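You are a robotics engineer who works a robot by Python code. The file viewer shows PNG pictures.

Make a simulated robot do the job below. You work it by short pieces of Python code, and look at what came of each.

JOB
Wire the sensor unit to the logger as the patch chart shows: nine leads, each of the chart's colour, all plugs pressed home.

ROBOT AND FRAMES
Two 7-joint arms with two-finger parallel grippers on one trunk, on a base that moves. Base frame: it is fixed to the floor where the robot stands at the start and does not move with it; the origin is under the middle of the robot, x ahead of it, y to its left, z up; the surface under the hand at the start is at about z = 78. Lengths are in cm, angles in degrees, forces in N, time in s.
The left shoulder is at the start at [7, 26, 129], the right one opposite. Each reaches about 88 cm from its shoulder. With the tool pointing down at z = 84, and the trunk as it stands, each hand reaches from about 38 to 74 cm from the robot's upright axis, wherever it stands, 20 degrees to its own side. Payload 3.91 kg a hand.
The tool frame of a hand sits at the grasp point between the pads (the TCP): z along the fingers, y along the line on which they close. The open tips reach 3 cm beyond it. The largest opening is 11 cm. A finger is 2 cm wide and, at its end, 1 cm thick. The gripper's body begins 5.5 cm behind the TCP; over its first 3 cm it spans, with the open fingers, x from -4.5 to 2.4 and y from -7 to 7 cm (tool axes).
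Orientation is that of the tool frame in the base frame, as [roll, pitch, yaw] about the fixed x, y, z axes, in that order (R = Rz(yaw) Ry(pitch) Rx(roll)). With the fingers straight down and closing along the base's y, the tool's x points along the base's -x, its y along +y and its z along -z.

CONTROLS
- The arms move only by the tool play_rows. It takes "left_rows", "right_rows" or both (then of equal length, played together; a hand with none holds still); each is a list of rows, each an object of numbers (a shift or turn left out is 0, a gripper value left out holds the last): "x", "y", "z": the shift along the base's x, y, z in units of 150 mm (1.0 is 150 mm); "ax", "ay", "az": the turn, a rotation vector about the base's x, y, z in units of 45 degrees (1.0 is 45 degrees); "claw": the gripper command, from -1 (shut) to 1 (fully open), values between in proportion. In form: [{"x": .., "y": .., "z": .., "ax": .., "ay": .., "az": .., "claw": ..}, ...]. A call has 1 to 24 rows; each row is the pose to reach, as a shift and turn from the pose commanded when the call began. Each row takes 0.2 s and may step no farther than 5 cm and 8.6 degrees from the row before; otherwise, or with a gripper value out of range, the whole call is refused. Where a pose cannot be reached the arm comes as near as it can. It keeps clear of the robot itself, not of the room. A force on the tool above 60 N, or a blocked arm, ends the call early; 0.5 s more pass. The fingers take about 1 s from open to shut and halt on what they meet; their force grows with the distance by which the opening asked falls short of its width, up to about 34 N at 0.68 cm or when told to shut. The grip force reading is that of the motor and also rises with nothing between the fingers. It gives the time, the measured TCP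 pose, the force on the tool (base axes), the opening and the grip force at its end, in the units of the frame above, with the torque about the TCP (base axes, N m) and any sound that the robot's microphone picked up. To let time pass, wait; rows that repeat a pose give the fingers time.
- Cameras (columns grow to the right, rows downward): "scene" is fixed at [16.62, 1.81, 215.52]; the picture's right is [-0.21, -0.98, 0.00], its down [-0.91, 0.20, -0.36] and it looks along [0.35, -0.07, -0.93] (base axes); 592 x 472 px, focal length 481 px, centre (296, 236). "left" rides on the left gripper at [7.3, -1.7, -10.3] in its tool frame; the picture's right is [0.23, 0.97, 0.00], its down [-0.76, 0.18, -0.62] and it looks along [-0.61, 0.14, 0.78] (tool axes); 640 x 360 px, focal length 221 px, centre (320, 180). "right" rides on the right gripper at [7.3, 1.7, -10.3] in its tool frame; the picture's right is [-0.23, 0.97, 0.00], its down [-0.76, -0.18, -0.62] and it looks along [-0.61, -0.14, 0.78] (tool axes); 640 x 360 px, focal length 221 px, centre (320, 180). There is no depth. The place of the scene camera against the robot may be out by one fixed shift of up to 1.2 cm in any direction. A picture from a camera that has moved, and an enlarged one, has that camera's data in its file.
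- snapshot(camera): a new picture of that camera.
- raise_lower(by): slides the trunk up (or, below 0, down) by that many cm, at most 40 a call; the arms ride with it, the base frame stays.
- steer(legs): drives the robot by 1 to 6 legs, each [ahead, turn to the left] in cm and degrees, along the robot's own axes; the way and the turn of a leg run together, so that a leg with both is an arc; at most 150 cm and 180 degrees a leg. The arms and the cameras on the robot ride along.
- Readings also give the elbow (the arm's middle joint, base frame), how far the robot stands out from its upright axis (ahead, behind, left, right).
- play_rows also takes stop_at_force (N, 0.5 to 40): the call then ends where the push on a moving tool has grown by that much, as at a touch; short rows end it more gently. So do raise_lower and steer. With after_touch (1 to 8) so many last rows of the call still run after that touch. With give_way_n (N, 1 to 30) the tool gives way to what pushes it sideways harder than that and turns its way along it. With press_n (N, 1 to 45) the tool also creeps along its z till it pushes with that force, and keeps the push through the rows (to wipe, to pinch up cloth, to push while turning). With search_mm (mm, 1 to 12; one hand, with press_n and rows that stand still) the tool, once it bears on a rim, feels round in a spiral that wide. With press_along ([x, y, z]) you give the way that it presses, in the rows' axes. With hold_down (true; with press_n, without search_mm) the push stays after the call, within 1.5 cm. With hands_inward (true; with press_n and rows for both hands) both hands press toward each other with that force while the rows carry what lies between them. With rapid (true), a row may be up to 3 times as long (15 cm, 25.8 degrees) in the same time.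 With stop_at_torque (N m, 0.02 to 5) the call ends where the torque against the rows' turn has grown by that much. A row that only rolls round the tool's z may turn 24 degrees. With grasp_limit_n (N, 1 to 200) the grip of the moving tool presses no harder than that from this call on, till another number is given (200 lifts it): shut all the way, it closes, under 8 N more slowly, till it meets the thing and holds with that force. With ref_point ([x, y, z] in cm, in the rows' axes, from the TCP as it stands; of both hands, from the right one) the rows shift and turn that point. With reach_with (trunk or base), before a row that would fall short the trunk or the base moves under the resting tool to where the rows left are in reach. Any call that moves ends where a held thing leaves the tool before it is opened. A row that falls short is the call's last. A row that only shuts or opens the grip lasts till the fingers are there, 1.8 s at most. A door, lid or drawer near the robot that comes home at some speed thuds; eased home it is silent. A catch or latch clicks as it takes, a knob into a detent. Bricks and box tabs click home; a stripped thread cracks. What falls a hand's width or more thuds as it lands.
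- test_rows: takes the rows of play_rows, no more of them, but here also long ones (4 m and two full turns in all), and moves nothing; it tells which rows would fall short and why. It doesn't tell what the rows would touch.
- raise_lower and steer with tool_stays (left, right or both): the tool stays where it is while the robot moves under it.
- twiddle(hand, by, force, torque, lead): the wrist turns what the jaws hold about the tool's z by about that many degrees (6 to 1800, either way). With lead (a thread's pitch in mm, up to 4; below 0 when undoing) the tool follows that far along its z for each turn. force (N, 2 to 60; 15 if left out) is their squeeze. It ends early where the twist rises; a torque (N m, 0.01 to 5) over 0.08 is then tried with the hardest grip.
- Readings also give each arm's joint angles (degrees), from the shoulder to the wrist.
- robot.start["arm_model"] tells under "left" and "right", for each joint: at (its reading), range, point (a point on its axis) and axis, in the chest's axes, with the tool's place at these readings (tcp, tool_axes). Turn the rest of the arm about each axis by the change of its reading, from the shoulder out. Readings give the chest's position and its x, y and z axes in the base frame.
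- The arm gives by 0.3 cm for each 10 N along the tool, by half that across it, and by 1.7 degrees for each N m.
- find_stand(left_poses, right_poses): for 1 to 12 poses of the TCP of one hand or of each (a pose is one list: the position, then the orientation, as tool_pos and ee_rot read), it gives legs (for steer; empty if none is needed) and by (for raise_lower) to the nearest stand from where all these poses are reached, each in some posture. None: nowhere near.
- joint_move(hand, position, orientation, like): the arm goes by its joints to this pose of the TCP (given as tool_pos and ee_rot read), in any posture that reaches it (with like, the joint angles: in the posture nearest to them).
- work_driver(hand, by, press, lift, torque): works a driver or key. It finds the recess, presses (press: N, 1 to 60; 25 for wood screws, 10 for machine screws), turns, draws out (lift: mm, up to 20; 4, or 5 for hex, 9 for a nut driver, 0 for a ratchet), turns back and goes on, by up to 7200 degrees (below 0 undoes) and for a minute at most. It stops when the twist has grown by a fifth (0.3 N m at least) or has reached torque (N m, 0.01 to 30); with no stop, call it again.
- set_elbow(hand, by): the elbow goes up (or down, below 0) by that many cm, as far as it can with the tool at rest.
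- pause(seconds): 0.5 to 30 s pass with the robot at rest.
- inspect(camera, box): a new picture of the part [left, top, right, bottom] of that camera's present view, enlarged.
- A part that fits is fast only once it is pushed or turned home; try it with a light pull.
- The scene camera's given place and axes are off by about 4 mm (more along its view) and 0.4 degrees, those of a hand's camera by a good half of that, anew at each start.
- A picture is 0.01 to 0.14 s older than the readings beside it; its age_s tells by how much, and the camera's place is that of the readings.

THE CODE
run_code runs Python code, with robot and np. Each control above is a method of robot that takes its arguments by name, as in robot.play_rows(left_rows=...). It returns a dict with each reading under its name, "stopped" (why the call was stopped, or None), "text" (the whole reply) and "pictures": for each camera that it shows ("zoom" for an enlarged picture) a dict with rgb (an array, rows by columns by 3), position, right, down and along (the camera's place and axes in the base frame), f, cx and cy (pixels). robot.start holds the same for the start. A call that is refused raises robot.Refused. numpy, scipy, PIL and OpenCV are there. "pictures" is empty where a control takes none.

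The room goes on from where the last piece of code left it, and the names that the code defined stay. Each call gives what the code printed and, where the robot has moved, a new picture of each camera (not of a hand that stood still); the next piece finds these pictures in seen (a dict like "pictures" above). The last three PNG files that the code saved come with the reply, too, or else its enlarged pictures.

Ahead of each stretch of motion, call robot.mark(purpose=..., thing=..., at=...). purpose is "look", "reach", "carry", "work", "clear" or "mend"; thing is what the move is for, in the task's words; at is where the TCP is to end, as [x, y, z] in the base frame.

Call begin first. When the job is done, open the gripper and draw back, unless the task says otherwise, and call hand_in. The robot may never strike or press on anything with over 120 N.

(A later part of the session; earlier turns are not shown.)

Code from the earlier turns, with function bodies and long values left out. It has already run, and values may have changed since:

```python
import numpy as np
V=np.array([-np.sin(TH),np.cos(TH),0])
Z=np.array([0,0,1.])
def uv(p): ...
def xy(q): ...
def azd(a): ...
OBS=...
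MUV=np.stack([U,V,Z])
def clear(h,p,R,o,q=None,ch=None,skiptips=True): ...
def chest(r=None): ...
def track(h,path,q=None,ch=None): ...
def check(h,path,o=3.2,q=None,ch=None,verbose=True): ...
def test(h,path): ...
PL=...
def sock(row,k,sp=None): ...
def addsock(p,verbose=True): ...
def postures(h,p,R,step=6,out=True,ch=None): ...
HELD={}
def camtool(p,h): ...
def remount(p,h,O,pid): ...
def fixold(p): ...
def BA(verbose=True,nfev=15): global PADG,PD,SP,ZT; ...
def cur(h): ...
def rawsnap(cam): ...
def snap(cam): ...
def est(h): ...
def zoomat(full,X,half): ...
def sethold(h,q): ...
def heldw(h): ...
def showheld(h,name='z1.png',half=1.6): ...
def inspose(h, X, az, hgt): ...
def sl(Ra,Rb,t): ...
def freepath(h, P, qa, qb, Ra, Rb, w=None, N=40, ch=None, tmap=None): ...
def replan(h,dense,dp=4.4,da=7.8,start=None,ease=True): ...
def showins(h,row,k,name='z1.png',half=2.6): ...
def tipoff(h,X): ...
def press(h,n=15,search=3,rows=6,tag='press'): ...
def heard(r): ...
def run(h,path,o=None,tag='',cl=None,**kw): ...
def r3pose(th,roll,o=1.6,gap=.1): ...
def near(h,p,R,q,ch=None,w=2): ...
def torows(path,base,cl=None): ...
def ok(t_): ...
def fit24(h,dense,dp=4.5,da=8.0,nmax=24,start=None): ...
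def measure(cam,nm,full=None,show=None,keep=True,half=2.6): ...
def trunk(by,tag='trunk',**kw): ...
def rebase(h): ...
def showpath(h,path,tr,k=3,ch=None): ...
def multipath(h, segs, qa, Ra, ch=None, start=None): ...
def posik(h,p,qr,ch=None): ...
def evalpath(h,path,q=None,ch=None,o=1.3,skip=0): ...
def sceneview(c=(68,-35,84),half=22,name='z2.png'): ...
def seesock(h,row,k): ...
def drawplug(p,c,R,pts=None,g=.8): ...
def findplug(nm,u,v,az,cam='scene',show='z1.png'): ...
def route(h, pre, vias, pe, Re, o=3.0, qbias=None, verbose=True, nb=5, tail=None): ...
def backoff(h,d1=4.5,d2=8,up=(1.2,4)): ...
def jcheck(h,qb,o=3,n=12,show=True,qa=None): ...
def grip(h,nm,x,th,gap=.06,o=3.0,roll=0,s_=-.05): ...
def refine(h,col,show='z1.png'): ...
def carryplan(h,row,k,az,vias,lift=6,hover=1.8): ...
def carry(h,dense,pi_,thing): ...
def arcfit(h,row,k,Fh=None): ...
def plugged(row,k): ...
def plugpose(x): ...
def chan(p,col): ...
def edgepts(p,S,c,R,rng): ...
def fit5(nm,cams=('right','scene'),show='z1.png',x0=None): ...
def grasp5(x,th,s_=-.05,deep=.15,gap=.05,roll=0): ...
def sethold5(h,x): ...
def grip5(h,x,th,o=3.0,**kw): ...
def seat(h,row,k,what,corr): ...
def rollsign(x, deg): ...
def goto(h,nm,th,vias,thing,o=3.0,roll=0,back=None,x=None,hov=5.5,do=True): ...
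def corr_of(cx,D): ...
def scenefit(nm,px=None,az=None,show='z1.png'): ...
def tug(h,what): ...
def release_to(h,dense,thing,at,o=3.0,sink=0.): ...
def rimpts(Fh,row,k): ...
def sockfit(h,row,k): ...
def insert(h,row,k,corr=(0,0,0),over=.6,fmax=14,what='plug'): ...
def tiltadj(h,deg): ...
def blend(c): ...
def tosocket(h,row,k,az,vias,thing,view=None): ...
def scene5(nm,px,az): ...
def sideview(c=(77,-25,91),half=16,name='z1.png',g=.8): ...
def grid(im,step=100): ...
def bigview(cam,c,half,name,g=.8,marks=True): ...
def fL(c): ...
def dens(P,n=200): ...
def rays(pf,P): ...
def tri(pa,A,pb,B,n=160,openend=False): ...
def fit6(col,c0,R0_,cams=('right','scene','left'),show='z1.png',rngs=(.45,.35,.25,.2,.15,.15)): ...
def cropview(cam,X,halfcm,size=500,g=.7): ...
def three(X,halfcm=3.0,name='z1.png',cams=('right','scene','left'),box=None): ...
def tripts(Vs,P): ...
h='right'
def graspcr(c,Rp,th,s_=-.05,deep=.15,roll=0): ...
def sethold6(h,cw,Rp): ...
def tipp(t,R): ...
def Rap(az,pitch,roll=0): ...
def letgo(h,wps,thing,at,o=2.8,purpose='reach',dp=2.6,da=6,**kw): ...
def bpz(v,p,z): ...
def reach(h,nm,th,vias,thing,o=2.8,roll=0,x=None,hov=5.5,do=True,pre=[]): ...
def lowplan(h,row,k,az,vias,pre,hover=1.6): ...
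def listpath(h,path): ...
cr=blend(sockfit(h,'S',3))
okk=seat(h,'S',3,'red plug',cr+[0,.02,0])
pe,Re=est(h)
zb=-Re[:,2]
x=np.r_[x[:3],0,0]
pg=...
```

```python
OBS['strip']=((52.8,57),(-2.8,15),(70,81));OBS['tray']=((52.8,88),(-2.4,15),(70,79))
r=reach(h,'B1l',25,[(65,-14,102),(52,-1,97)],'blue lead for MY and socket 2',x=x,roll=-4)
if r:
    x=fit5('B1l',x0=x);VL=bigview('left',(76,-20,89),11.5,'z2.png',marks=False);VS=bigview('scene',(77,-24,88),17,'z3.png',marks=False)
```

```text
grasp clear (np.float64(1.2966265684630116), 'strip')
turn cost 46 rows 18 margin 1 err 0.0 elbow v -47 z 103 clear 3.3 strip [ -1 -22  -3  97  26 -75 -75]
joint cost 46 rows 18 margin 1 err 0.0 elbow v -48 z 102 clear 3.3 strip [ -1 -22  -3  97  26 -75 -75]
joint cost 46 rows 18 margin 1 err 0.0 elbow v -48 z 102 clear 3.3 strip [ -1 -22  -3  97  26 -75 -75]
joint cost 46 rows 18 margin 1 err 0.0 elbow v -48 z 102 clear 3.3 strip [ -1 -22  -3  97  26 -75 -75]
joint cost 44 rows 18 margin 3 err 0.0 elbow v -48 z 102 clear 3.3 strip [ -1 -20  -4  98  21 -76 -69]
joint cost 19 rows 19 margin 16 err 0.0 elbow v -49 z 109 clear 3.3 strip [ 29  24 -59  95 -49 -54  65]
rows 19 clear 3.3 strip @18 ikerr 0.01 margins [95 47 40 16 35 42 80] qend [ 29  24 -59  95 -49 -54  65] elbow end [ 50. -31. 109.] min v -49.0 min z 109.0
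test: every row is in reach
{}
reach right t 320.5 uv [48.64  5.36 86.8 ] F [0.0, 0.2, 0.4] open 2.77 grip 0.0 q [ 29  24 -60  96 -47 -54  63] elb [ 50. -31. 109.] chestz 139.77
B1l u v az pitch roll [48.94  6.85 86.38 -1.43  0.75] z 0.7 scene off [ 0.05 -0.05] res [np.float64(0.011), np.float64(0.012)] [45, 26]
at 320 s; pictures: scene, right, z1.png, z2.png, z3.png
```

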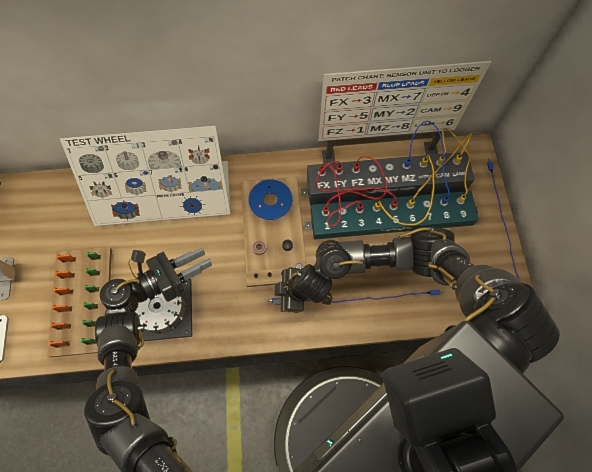

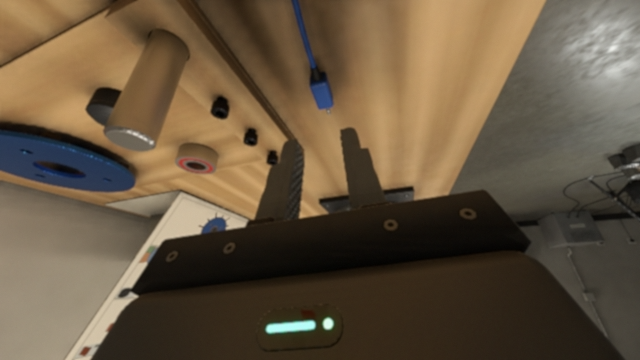

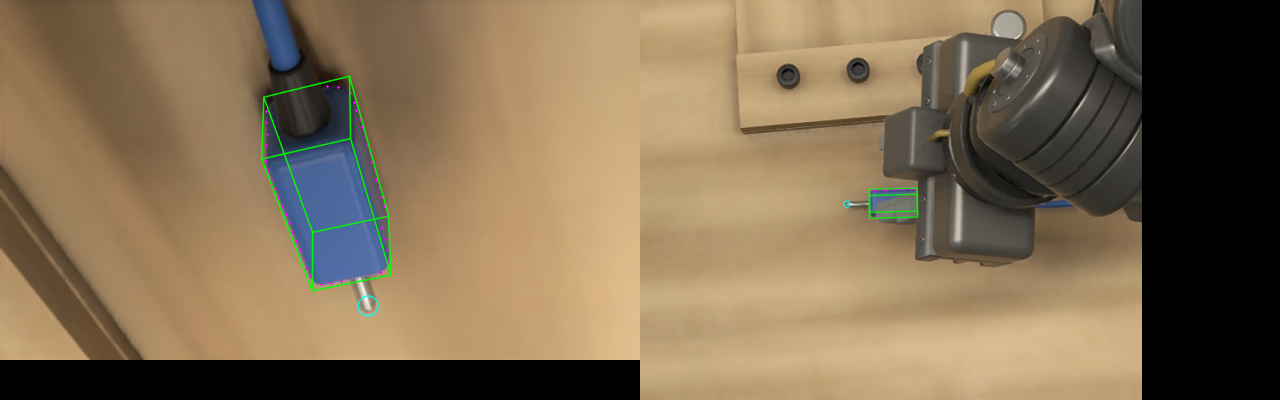

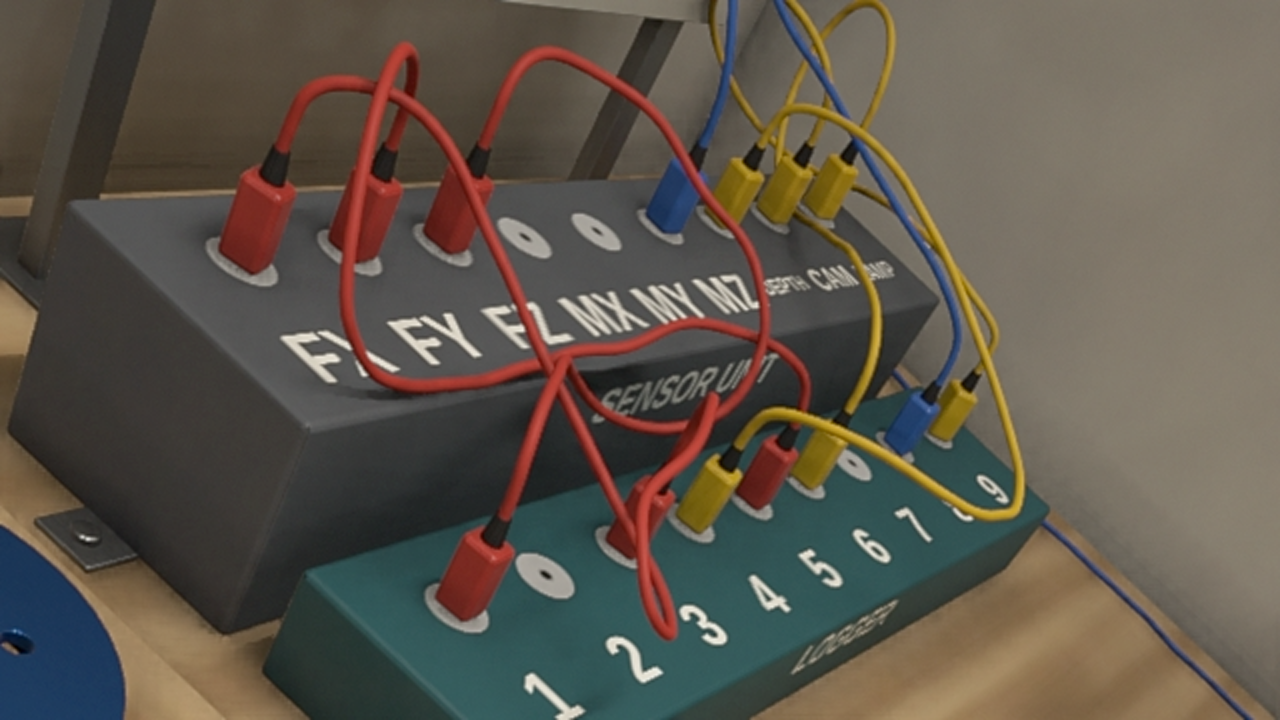

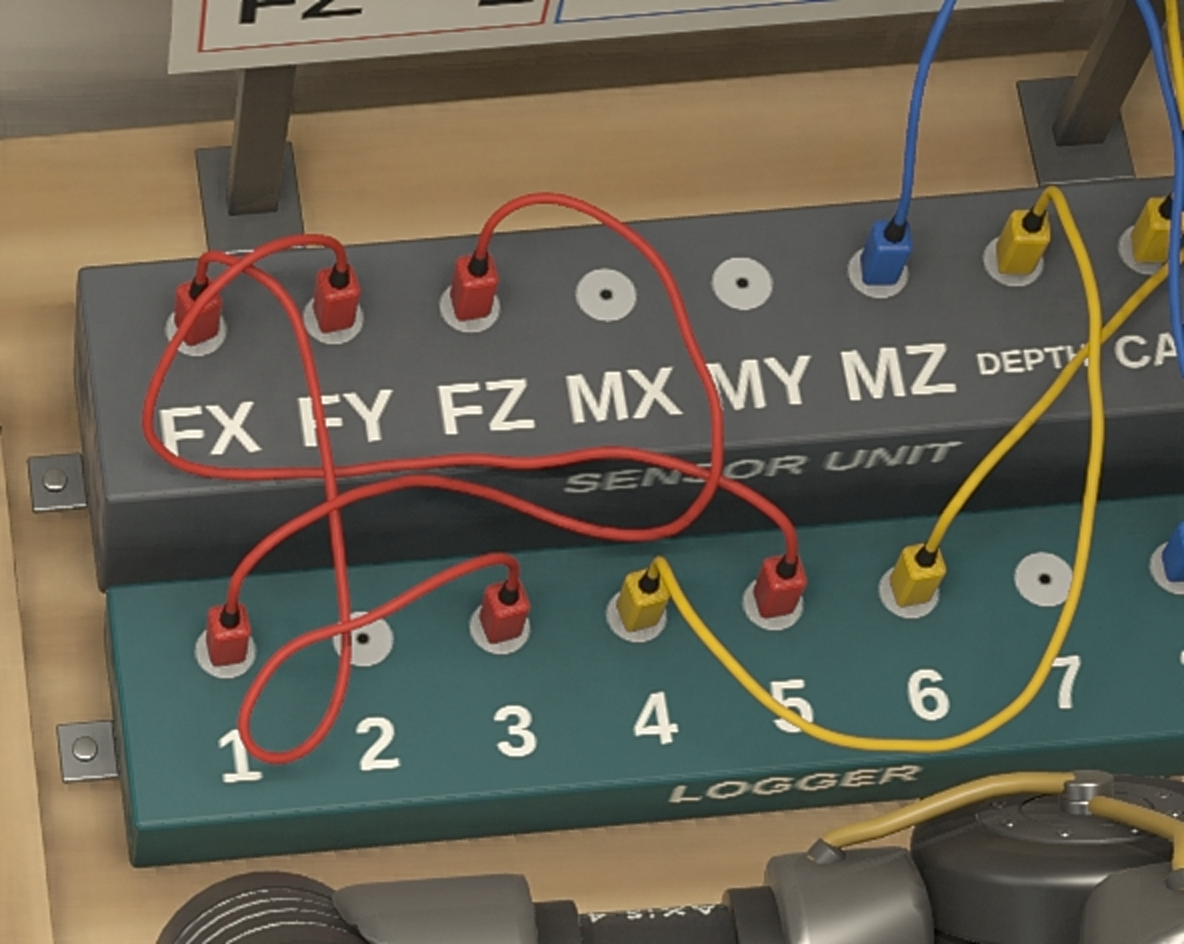

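```python
cFX=tri(VL,[(277,150),(292,108),(335,84),(395,95),(445,140),(490,235),(530,320),(570,405),(610,495),(640,555),(662,595),(670,632),(655,622),(642,570),(645,510),(665,475),(700,440),(712,402),(695,430),(670,470)],VS,[(198,285),(205,259),(240,262),(282,297),(308,360),(325,450),(336,540),(345,630),(338,705),(310,748),(275,760),(246,735),(255,690),(290,650),(345,627),(410,592),(470,563),(505,560),(513,585)])
cR1=tri(VL,[(483,148),(505,95),(545,54),(600,75),(660,122),(705,195),(752,255),(765,320),(750,385),(710,420),(660,427),(600,408),(570,365),(555,375),(530,440),(502,518)],VS,[(481,255),(495,222),(545,198),(610,220),(660,270),(692,350),(716,420),(712,490),(675,527),(620,532),(530,508),(430,481),(350,497),(280,535),(240,572),(231,608)])
x[3]=x[4]=0
pg,Rg=grasp5(x,25,roll=-4);print([('%.1f %s'%clear(h,pg+Z*dz,Rg,2.8)) for dz in(0,2)])
r=grip5(h,x,25,o=2.8,roll=-4);refine(h,'B',show='z3.png')
```

```text
len 44.0 err 0.05 max 0.23
[[85.2, -10.0, 90.7], [84.9, -10.1, 92.4], [84.1, -11.3, 93.3], [82.8, -12.5, 93.3], [81.1, -13.3, 92.5], [79.6, -13.7, 91.3], [77.9, -13.8, 90.3], [76.1, -14.0, 89.4], [74.4, -14.0, 88.4], [72.6, -14.1, 87.5], [70.8, -14.0, 86.7], [68.9, -13.3, 86.5], [67.7, -12.0, 86.6], [67.7, -10.3, 87.4], [69.0, -10.2, 88.5], [70.3, -11.4, 89.3], [71.0, -13.0, 89.3], [71.2, -14.7, 90.1], [71.7, -16.1, 90.8], [72.5, -17.7, 90.7], [73.1, -19.4, 89.9], [73.5, -20.3, 88.3], [73.6, -20.6, 86.4], [73.6, -20.6, 86.4]]
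len 43.3 err 0.04 max 0.11
[[85.2, -20.5, 90.6], [85.5, -21.0, 92.3], [85.5, -22.0, 93.6], [84.9, -23.9, 93.8], [83.6, -25.4, 93.6], [82.0, -26.4, 93.2], [80.3, -27.0, 92.3], [78.4, -27.5, 91.9], [76.8, -27.9, 90.9], [75.6, -27.8, 89.4], [74.9, -27.0, 87.9], [75.1, -25.8, 86.6], [75.9, -24.1, 85.8], [76.7, -22.5, 85.5], [77.2, -20.8, 86.2], [77.4, -19.3, 87.3], [77.2, -17.7, 88.2], [76.8, -15.9, 88.8], [76.1, -14.3, 89.4], [75.5, -12.6, 89.0], [74.6, -11.0, 88.9], [73.6, -10.1, 87.7], [73.7, -10.2, 86.4]]
['1.2 rod', '1.4 rod']
rows 4 clear 1.2 rod @3 ikerr 0.01 margins [ 94  46  82  51  38  63 111] qend [ 28  23 -65  85 -35 -46  50] elbow end [ 49. -31. 109.] min v -31.0 min z 109.0
test: every row is in reach
grip right t 322.6 uv [48.78  5.54 81.36] F [-1.3, 0.4, 0.7] open 1.31 grip 34.4 q [ 28  23 -65  85 -34 -46  49] elb [ 49. -31. 109.] chestz 139.77
held c [-0.04  0.    2.9 ] tilt 25.6
edges [(1, -0.35, np.float64(0.0)), (1, -0.25, np.float64(0.0)), (1, 0.25, np.float64(0.01)), (1, 0.35, np.float64(-0.17)), (-1, -0.42, np.float64(0.13)), (-1, 0.42, np.float64(0.01))]
shift along -0.02 up -0.01 (size 0.01) c [-0.02  0.    2.9 ]
at 323 s; pictures: scene, right, z3.png
```

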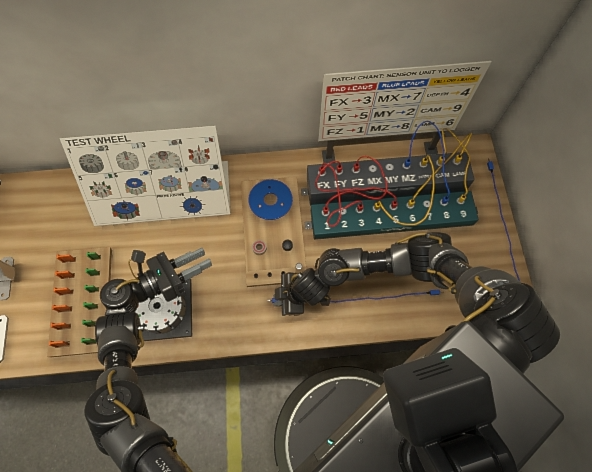

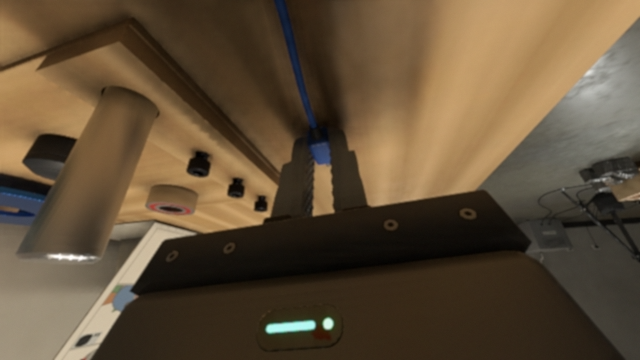

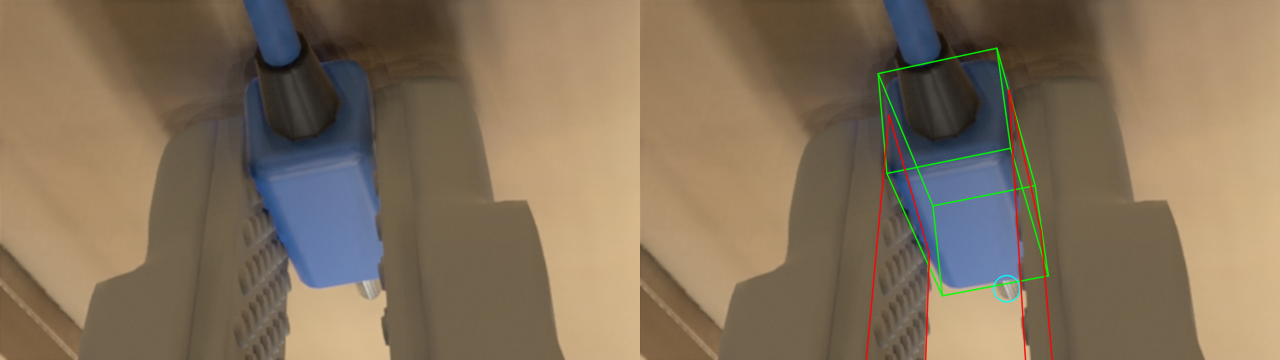

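```python
OBS['rod']=((54.6,56.6),(-1.9,.2),(70,87))
res={}
for az in(8,14,20):
    d=uv(azd(az)*-8);dense,pi_,Ri=lowplan(h,'L',2,az,[(47.5,3,90),(51,-9,94),(56.5,-17,92)],(d[0],d[1]-1.3,.6),hover=1.5)
    path,kw=fit24(h,dense);print('az',az,len(path),kw);check(h,path,1.3);t_=test(h,path+[inspose(h,sock('L',2),az,0)]);res[az]=(dense,pi_)
```

```text
seat clear (np.float64(0.34661526977509993), 'logger') [ 71.14 -15.74  88.13]
turn cost 98 rows 20 margin 1 err 5.3 elbow v -38 z 109 clear 2.3 pL3 [  69   25 -146   89  -37  -83   13]
joint cost 99 rows 21 margin 1 err 0.3 elbow v -38 z 109 clear 2.3 pL3 [  69   25 -146   89  -37  -83   13]
joint cost 42 rows 23 margin 4 err 0.0 elbow v -52 z 108 clear 2.3 pL3 [  15   36  -69   85   61  -47 -134]
az 8 23 {}
rows 23 clear 1.8 rod @0 ikerr 0.00 margins [69 47 69 22  4 66 25] qend [  15   36  -69   85   61  -47 -134] elbow end [ 47. -42. 109.] min v -52.0 min z 108.0
test: every row is in reach
seat clear (np.float64(0.34661526977509993), 'logger') [ 71.19 -16.01  88.13]
turn cost 99 rows 21 margin 1 err 4.7 elbow v -38 z 109 clear 2.2 pL3 [  67   20 -146   86  -68  -83   42]
joint cost 99 rows 21 margin 1 err 2.6 elbow v -38 z 109 clear 2.2 pL3 [  69   24 -146   90  -50  -86   24]
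joint cost 31 rows 24 margin 12 err 0.0 elbow v -53 z 109 clear 2.2 pL3 [  15   40  -69   87   55  -43 -130]
az 14 24 {}
rows 24 clear 1.8 rod @0 ikerr 0.00 margins [69 47 71 22 12 66 31] qend [  15   40  -69   87   55  -43 -130] elbow end [ 47. -44. 110.] min v -53.0 min z 109.0
test: every row is in reach
seat clear (np.float64(0.34661526977509993), 'logger') [ 71.27 -16.27  88.13]
turn cost 100 rows 21 margin 1 err 10.0 elbow v -37 z 109 clear 2.0 pL3 [  66   22 -146   89  -65  -92   40]
joint cost 24 rows 24 margin 18 err 0.0 elbow v -53 z 109 clear 2.0 pL3 [  16   44  -73   88   50  -39 -125]
joint cost 24 rows 24 margin 19 err 0.0 elbow v -54 z 109 clear 2.0 pL3 [  15   43  -70   88   49  -38 -126]
az 20 24 {}
rows 24 clear 1.7 rod @0 ikerr 0.00 margins [72 47 70 22 18 66 37] qend [  16   44  -73   88   50  -39 -125] elbow end [ 49. -46. 112.] min v -53.0 min z 109.0
test: every row is in reach
at 323 s; pictures: scene
```

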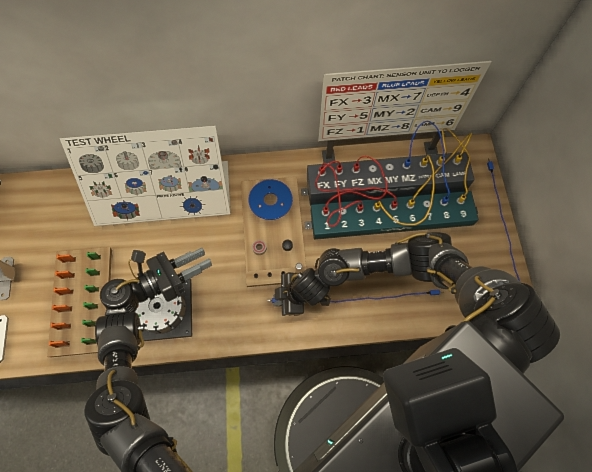

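```python
dense,pi_=res[20];path,kw=fit24(h,dense);print([ '%.1f %s'%clear(h,p,R,1.3,t[0],chest()) for (p,R),t in zip(path,track(h,path))])
r=carry(h,dense,pi_,'blue plug to logger socket 2')
refine(h,'B',show='z3.png');cr=blend(sockfit(h,'L',2));print(cr);showins(h,'L',2,'z3.png')
VL=bigview('left',(71,-17,89),11,'z1.png',marks=False);VS=bigview('scene',(62,-22,84),24,'z2.png',marks=False)
```

```text
['1.7 rod', '3.1 strip', '4.6 strip', '6.1 rod', '6.4 rod', '5.9 rod', '5.4 rod', '5.5 rod', '5.6 rod', '6.5 rod', '7.7 rod', '8.6 rod', '9.5 rod', '10.5 rod', '11.5 logger', '10.3 logger', '9.1 logger', '7.7 logger', '6.2 logger', '4.9 logger', '4.0 logger', '3.0 pL3', '2.0 pL3', '2.2 pL3']
rows 24 clear 1.7 rod @0 ikerr 0.00 margins [72 47 70 22 18 66 37] qend [  16   44  -73   88   50  -39 -125] elbow end [ 49. -46. 112.] min v -53.0 min z 109.0
test: every row is in reach
carry right t 327.9 uv [ 71.54 -16.24  88.09] F [-0.5, -0.6, 0.2] open 1.31 grip 33.9 q [  16   44  -72   88   48  -40 -124] elb [ 49. -46. 112.] chestz 139.89
edges [(1, -0.35, np.float64(0.2)), (1, -0.25, np.float64(0.12)), (1, 0.25, np.float64(0.03)), (1, 0.35, np.float64(-0.18)), (-1, -0.42, np.float64(-0.01)), (-1, 0.42, np.float64(-0.01))]
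shift along 0.01 up 0.03 (size 0.02) c [-0.04  0.    2.87]
  socket L2 seen - model [ 0.07  0.06 -0.09  1.1 ] from [(1, 18), (2, 28), (3, 35), (4, 14)]
[ 0.01  0.04 -0.  ]
tip - socket [0.02 0.05 1.39] axis [-0.02 -0.01 -1.  ]
at 328 s; pictures: scene, right, z3.png, z1.png, z2.png
```

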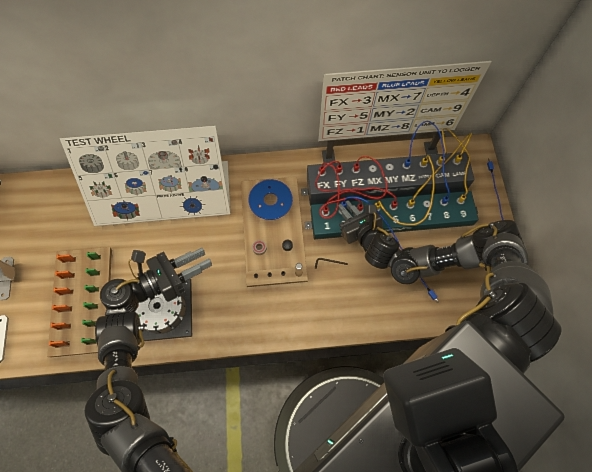

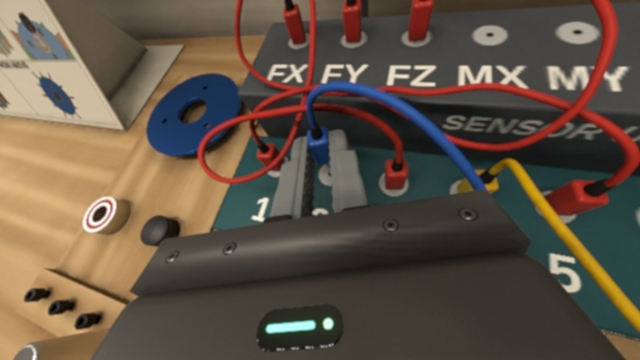

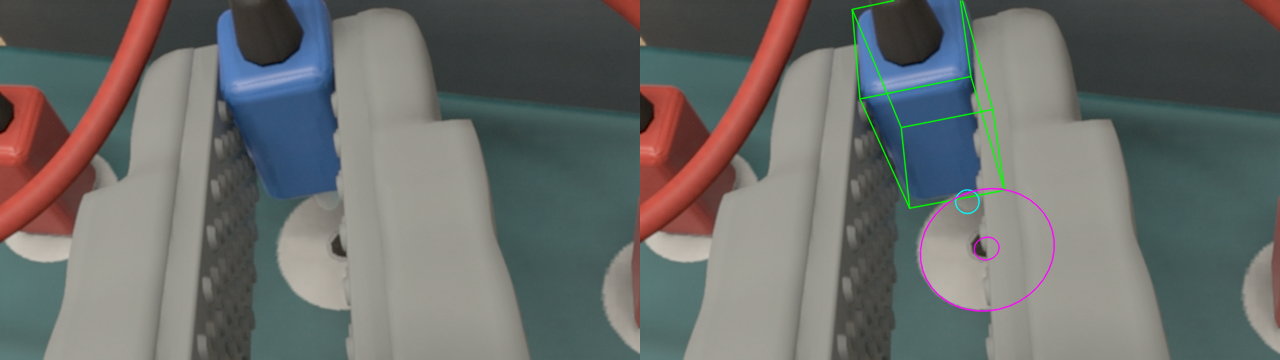

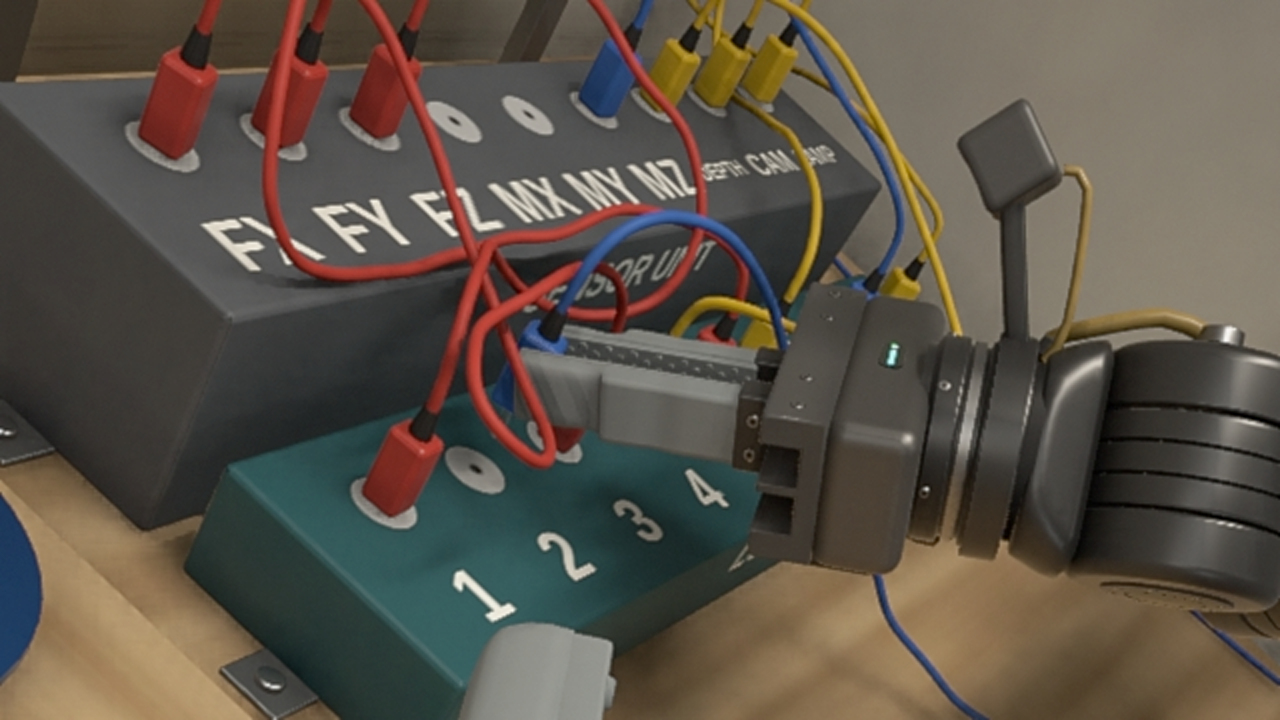

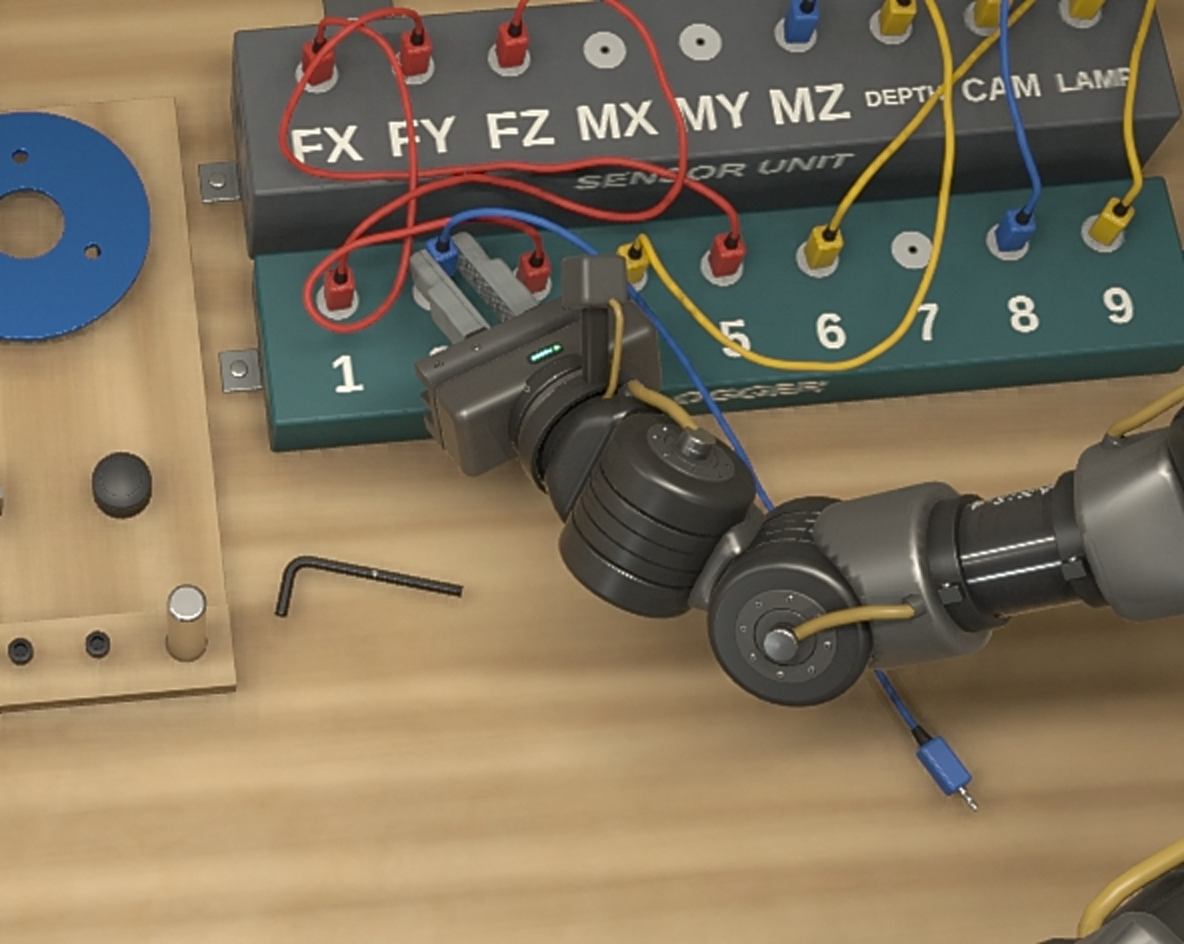

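```python
HELD[h]=(np.array([-.02,0,2.9]),HELD[h][1])
okk=seat(h,'L',2,'blue plug',cr);print(okk)
x=scene5('B1r',(434,296),-150);print(x)
VL=bigview('left',(71,-17,88),10,'z2.png',marks=False)
```

```text
insert right t 330.8 uv [ 71.25 -16.17  85.19] F [-2.1, 0.1, 11.3] open 1.31 grip 34.1 q [  16   41  -74   80   48  -35 -120] elb [ 48. -44. 111.] chestz 139.81
   ['heard: snap']
  off target by [0.02 0.12 0.5 ] 0.5
tip [ 0.02  0.07 -1.5 ] torque [0.08, -0.21, 0.02]
tug right t 331.9 uv [ 71.38 -16.17  85.31] F [0.2, 2.8, -5.2] open 1.31 grip 33.8 q [  16   42  -74   82   48  -36 -121] elb [ 48. -45. 111.] chestz 139.86
  rose by 0.22 asked 0.79
True
plug scene [  46.43  -38.48 -153.68] med res 0.019
B1r u v az pitch roll [  46.41  -38.47 -154.02   -1.48   -1.38] z 0.7 scene off [-0. -0.] res [np.float64(0.0)] [45]
[  46.41  -38.47 -154.02    0.      0.  ]
at 332 s; pictures: scene, right, z1.png, z2.png
```

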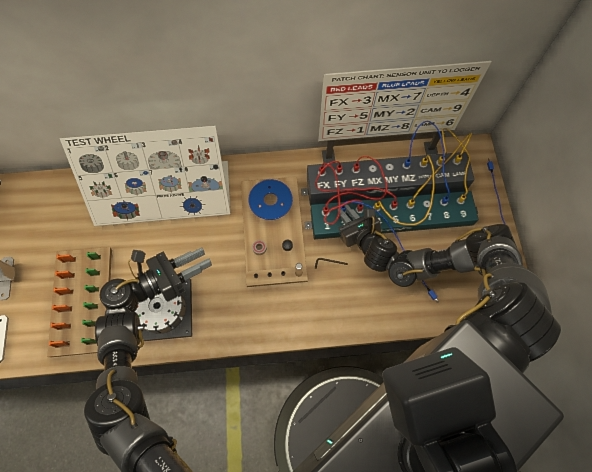

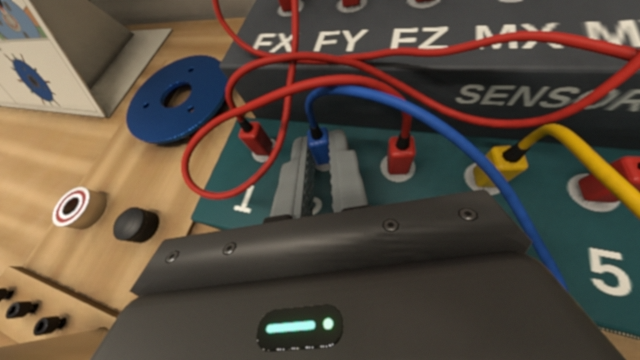

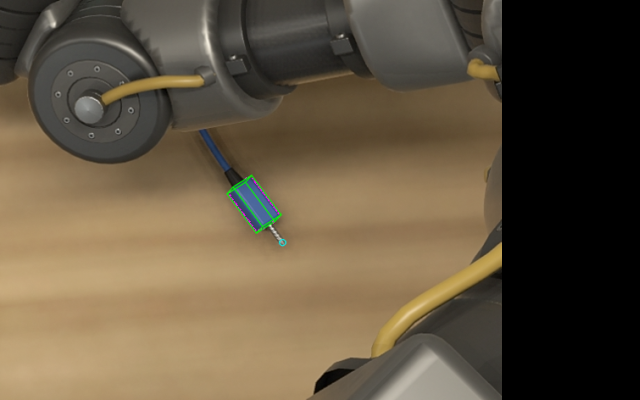

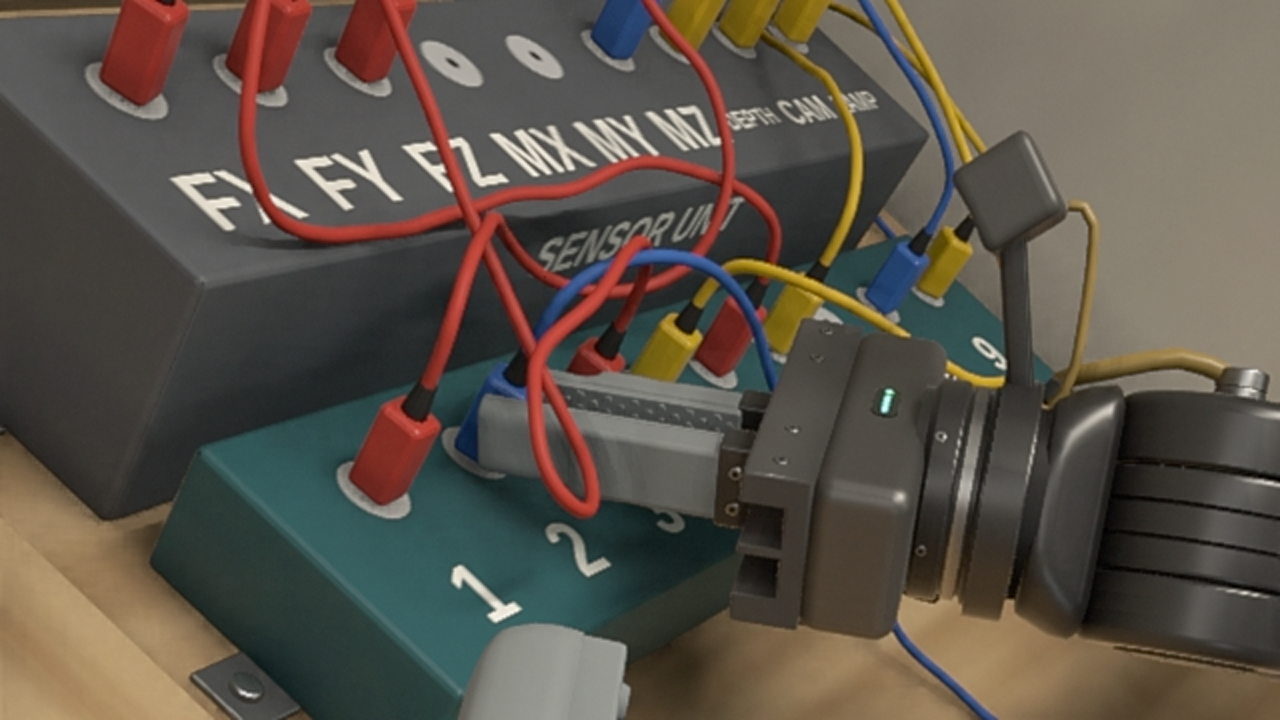

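```python
pe,Re=est(h);t0=uv(pe+Re[:,2]*3);print(t0)
pre=[tipp(t0+[-4.3,-1.2,1.2],Re),tipp(t0+[-8.5,-1.8,4],Rap(20,31)),tipp(t0+[-11,-3.2,8.5],Rap(20,38))]
pg,Rg=grasp5(x,30);print([(np.round(q[0]).astype(int).tolist(),np.round(q[1]).tolist(),round(q[2])) for q in postures(h,pg,Rg,10,out=False)[:8]])
dense=route(h,pre,[xy(v) for v in[(54,-29,96)]],pg+Z*5.5,Rg,o=2.8);path,kw=fit24(h,dense,nmax=22,start=(pe,Re));print(kw);listpath(h,path);t_=test(h,path+[(pg,Rg)])
```

```text
[ 73.83 -15.3   84.01]
[([59, 53, -129, 92, -47, 1, -42], [61.0, -43.0, 125.0], 18), ([36, 57, -89, 89, -67, -8, -52], [56.0, -48.0, 121.0], 17), ([60, 0, 132, 91, 53, -1, 8], [54.0, -15.0, 119.0], 15), ([47, -8, 108, 87, 75, -13, 18], [48.0, -14.0, 113.0], 9)]
turn cost 30 rows 16 margin 9 err 0.0 elbow v -55 z 111 clear 8.5 table [ 40  63 -88 101 -73  -8 -45]
joint cost 33 rows 18 margin 10 err 0.0 elbow v -60 z 111 clear 4.9 wall [ 37  63 -84 100 -74  -9 -46]
{}
[ 71.7 -15.9  84.7] z [ 0.8  0.3 -0.4] x [0.4 0.2 0.9] cam [ 64. -21.  98.] [  14   42  -75   86   54  -38 -125] 1.1 logger
[ 67.9 -16.7  86.3] z [ 0.8  0.3 -0.5] x [0.4 0.2 0.9] cam [ 61. -21. 100.] [  12   44  -76   96   60  -42 -133] 2.8 logger
[ 64.8 -17.4  89. ] z [ 0.8  0.3 -0.5] x [0.5 0.2 0.8] cam [ 58. -22. 103.] [  10   46  -77  107   66  -48 -142] 5.9 logger
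[ 62.8 -18.5  92.5] z [ 0.7  0.3 -0.6] x [0.6 0.2 0.8] cam [ 58. -22. 107.] [  10   50  -75  119   71  -57 -151] 9.9 logger
[ 61.2 -20.6  93. ] z [ 0.7  0.2 -0.7] x [0.7 0.3 0.7] cam [ 58. -24. 109.] [  10   56  -76  125   63  -65 -143] 11.2 logger
[ 59.6 -22.7  93.2] z [ 0.6  0.2 -0.8] x [0.7 0.3 0.6] cam [ 58. -25. 109.] [  17   66  -78  130   24  -70 -104] 10.3 wall
[ 58.  -24.7  93.3] z [ 0.5  0.2 -0.9] x [0.8 0.3 0.5] cam [ 59. -26. 109.] [ 34  69 -80 132 -40 -66 -46] 11.9 wall
[ 56.4 -26.6  93.2] z [ 0.3  0.1 -0.9] x [0.9 0.4 0.4] cam [ 59. -27. 109.] [ 41  69 -82 133 -59 -58 -29] 12.7 wall
[ 54.9 -28.4  93.1] z [ 0.2  0.1 -1. ] x [0.9 0.4 0.2] cam [ 60. -28. 109.] [ 44  70 -82 132 -66 -49 -25] 12.6 wall
[ 53.5 -30.2  92.8] z [ 0.1  0.  -1. ] x [0.9 0.4 0.1] cam [ 60. -29. 108.] [ 45  71 -82 131 -69 -40 -25] 12.3 wall
[ 52.  -31.9  92.1] z [-0. -0. -1.] x [ 0.9  0.4 -0. ] cam [ 60. -30. 106.] [ 45  71 -83 128 -71 -32 -27] 12.2 wall
[ 50.6 -33.5  90.8] z [-0.1 -0.1 -1. ] x [ 0.9  0.4 -0.2] cam [ 60. -31. 103.] [ 45  70 -83 123 -72 -24 -30] 12.5 wall
[ 49.3 -35.1  89.3] z [-0.3 -0.1 -1. ] x [ 0.9  0.4 -0.3] cam [ 61. -32. 100.] [ 44  69 -85 117 -73 -18 -34] 13.1 wall
[ 48.  -36.6  87.4] z [-0.4 -0.2 -0.9] x [ 0.8  0.4 -0.4] cam [ 60. -33.  97.] [ 43  66 -86 110 -74 -12 -39] 11.9 table
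[ 46.9 -37.8  85.5] z [-0.4 -0.2 -0.9] x [ 0.8  0.4 -0.5] cam [ 60. -33.  94.] [ 42  63 -87 103 -75  -7 -44] 9.8 table
[ 46.5 -38.4  84.2] z [-0.4 -0.2 -0.9] x [ 0.8  0.4 -0.5] cam [ 60. -34.  92.] [ 40  63 -88 101 -73  -8 -45] 8.5 table
test: every row is in reach
at 332 s; pictures: scene
```

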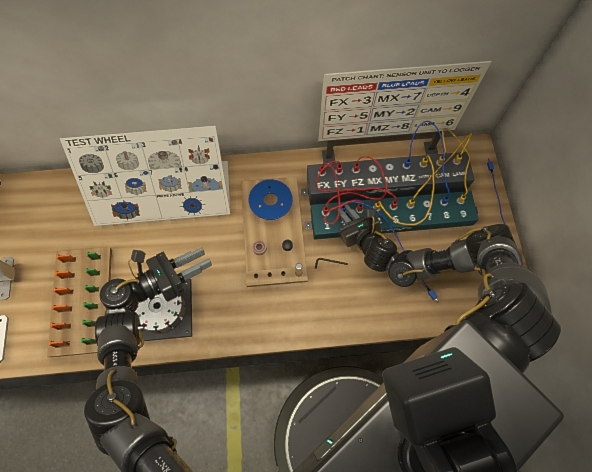

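```python
r=release_to(h,dense,'blue lead, free plug',pg,o=2.8);plugged('L',2)
x=fit5('B1r',x0=x);VL=bigview('left',(72,-25,89),14,'z2.png',marks=False);VS=bigview('scene',(74,-28,88),20,'z3.png',marks=False)
```

```text
test: every row is in reach
next right t 336.5 uv [ 47.86 -37.72  86.58] F [-0.1, -0.7, -0.9] open 2.8 grip 0.0 q [ 43  62 -92 100 -71  -6 -46] elb [ 57. -50. 125.] chestz 139.8
B1r u v az pitch roll [  46.34  -38.64 -153.51   -0.94   -2.6 ] z 0.7 scene off [0.05 0.16] res [np.float64(0.014), np.float64(0.011)] [44, 38]
at 336 s; pictures: scene, right, z1.png, z2.png, z3.png
```

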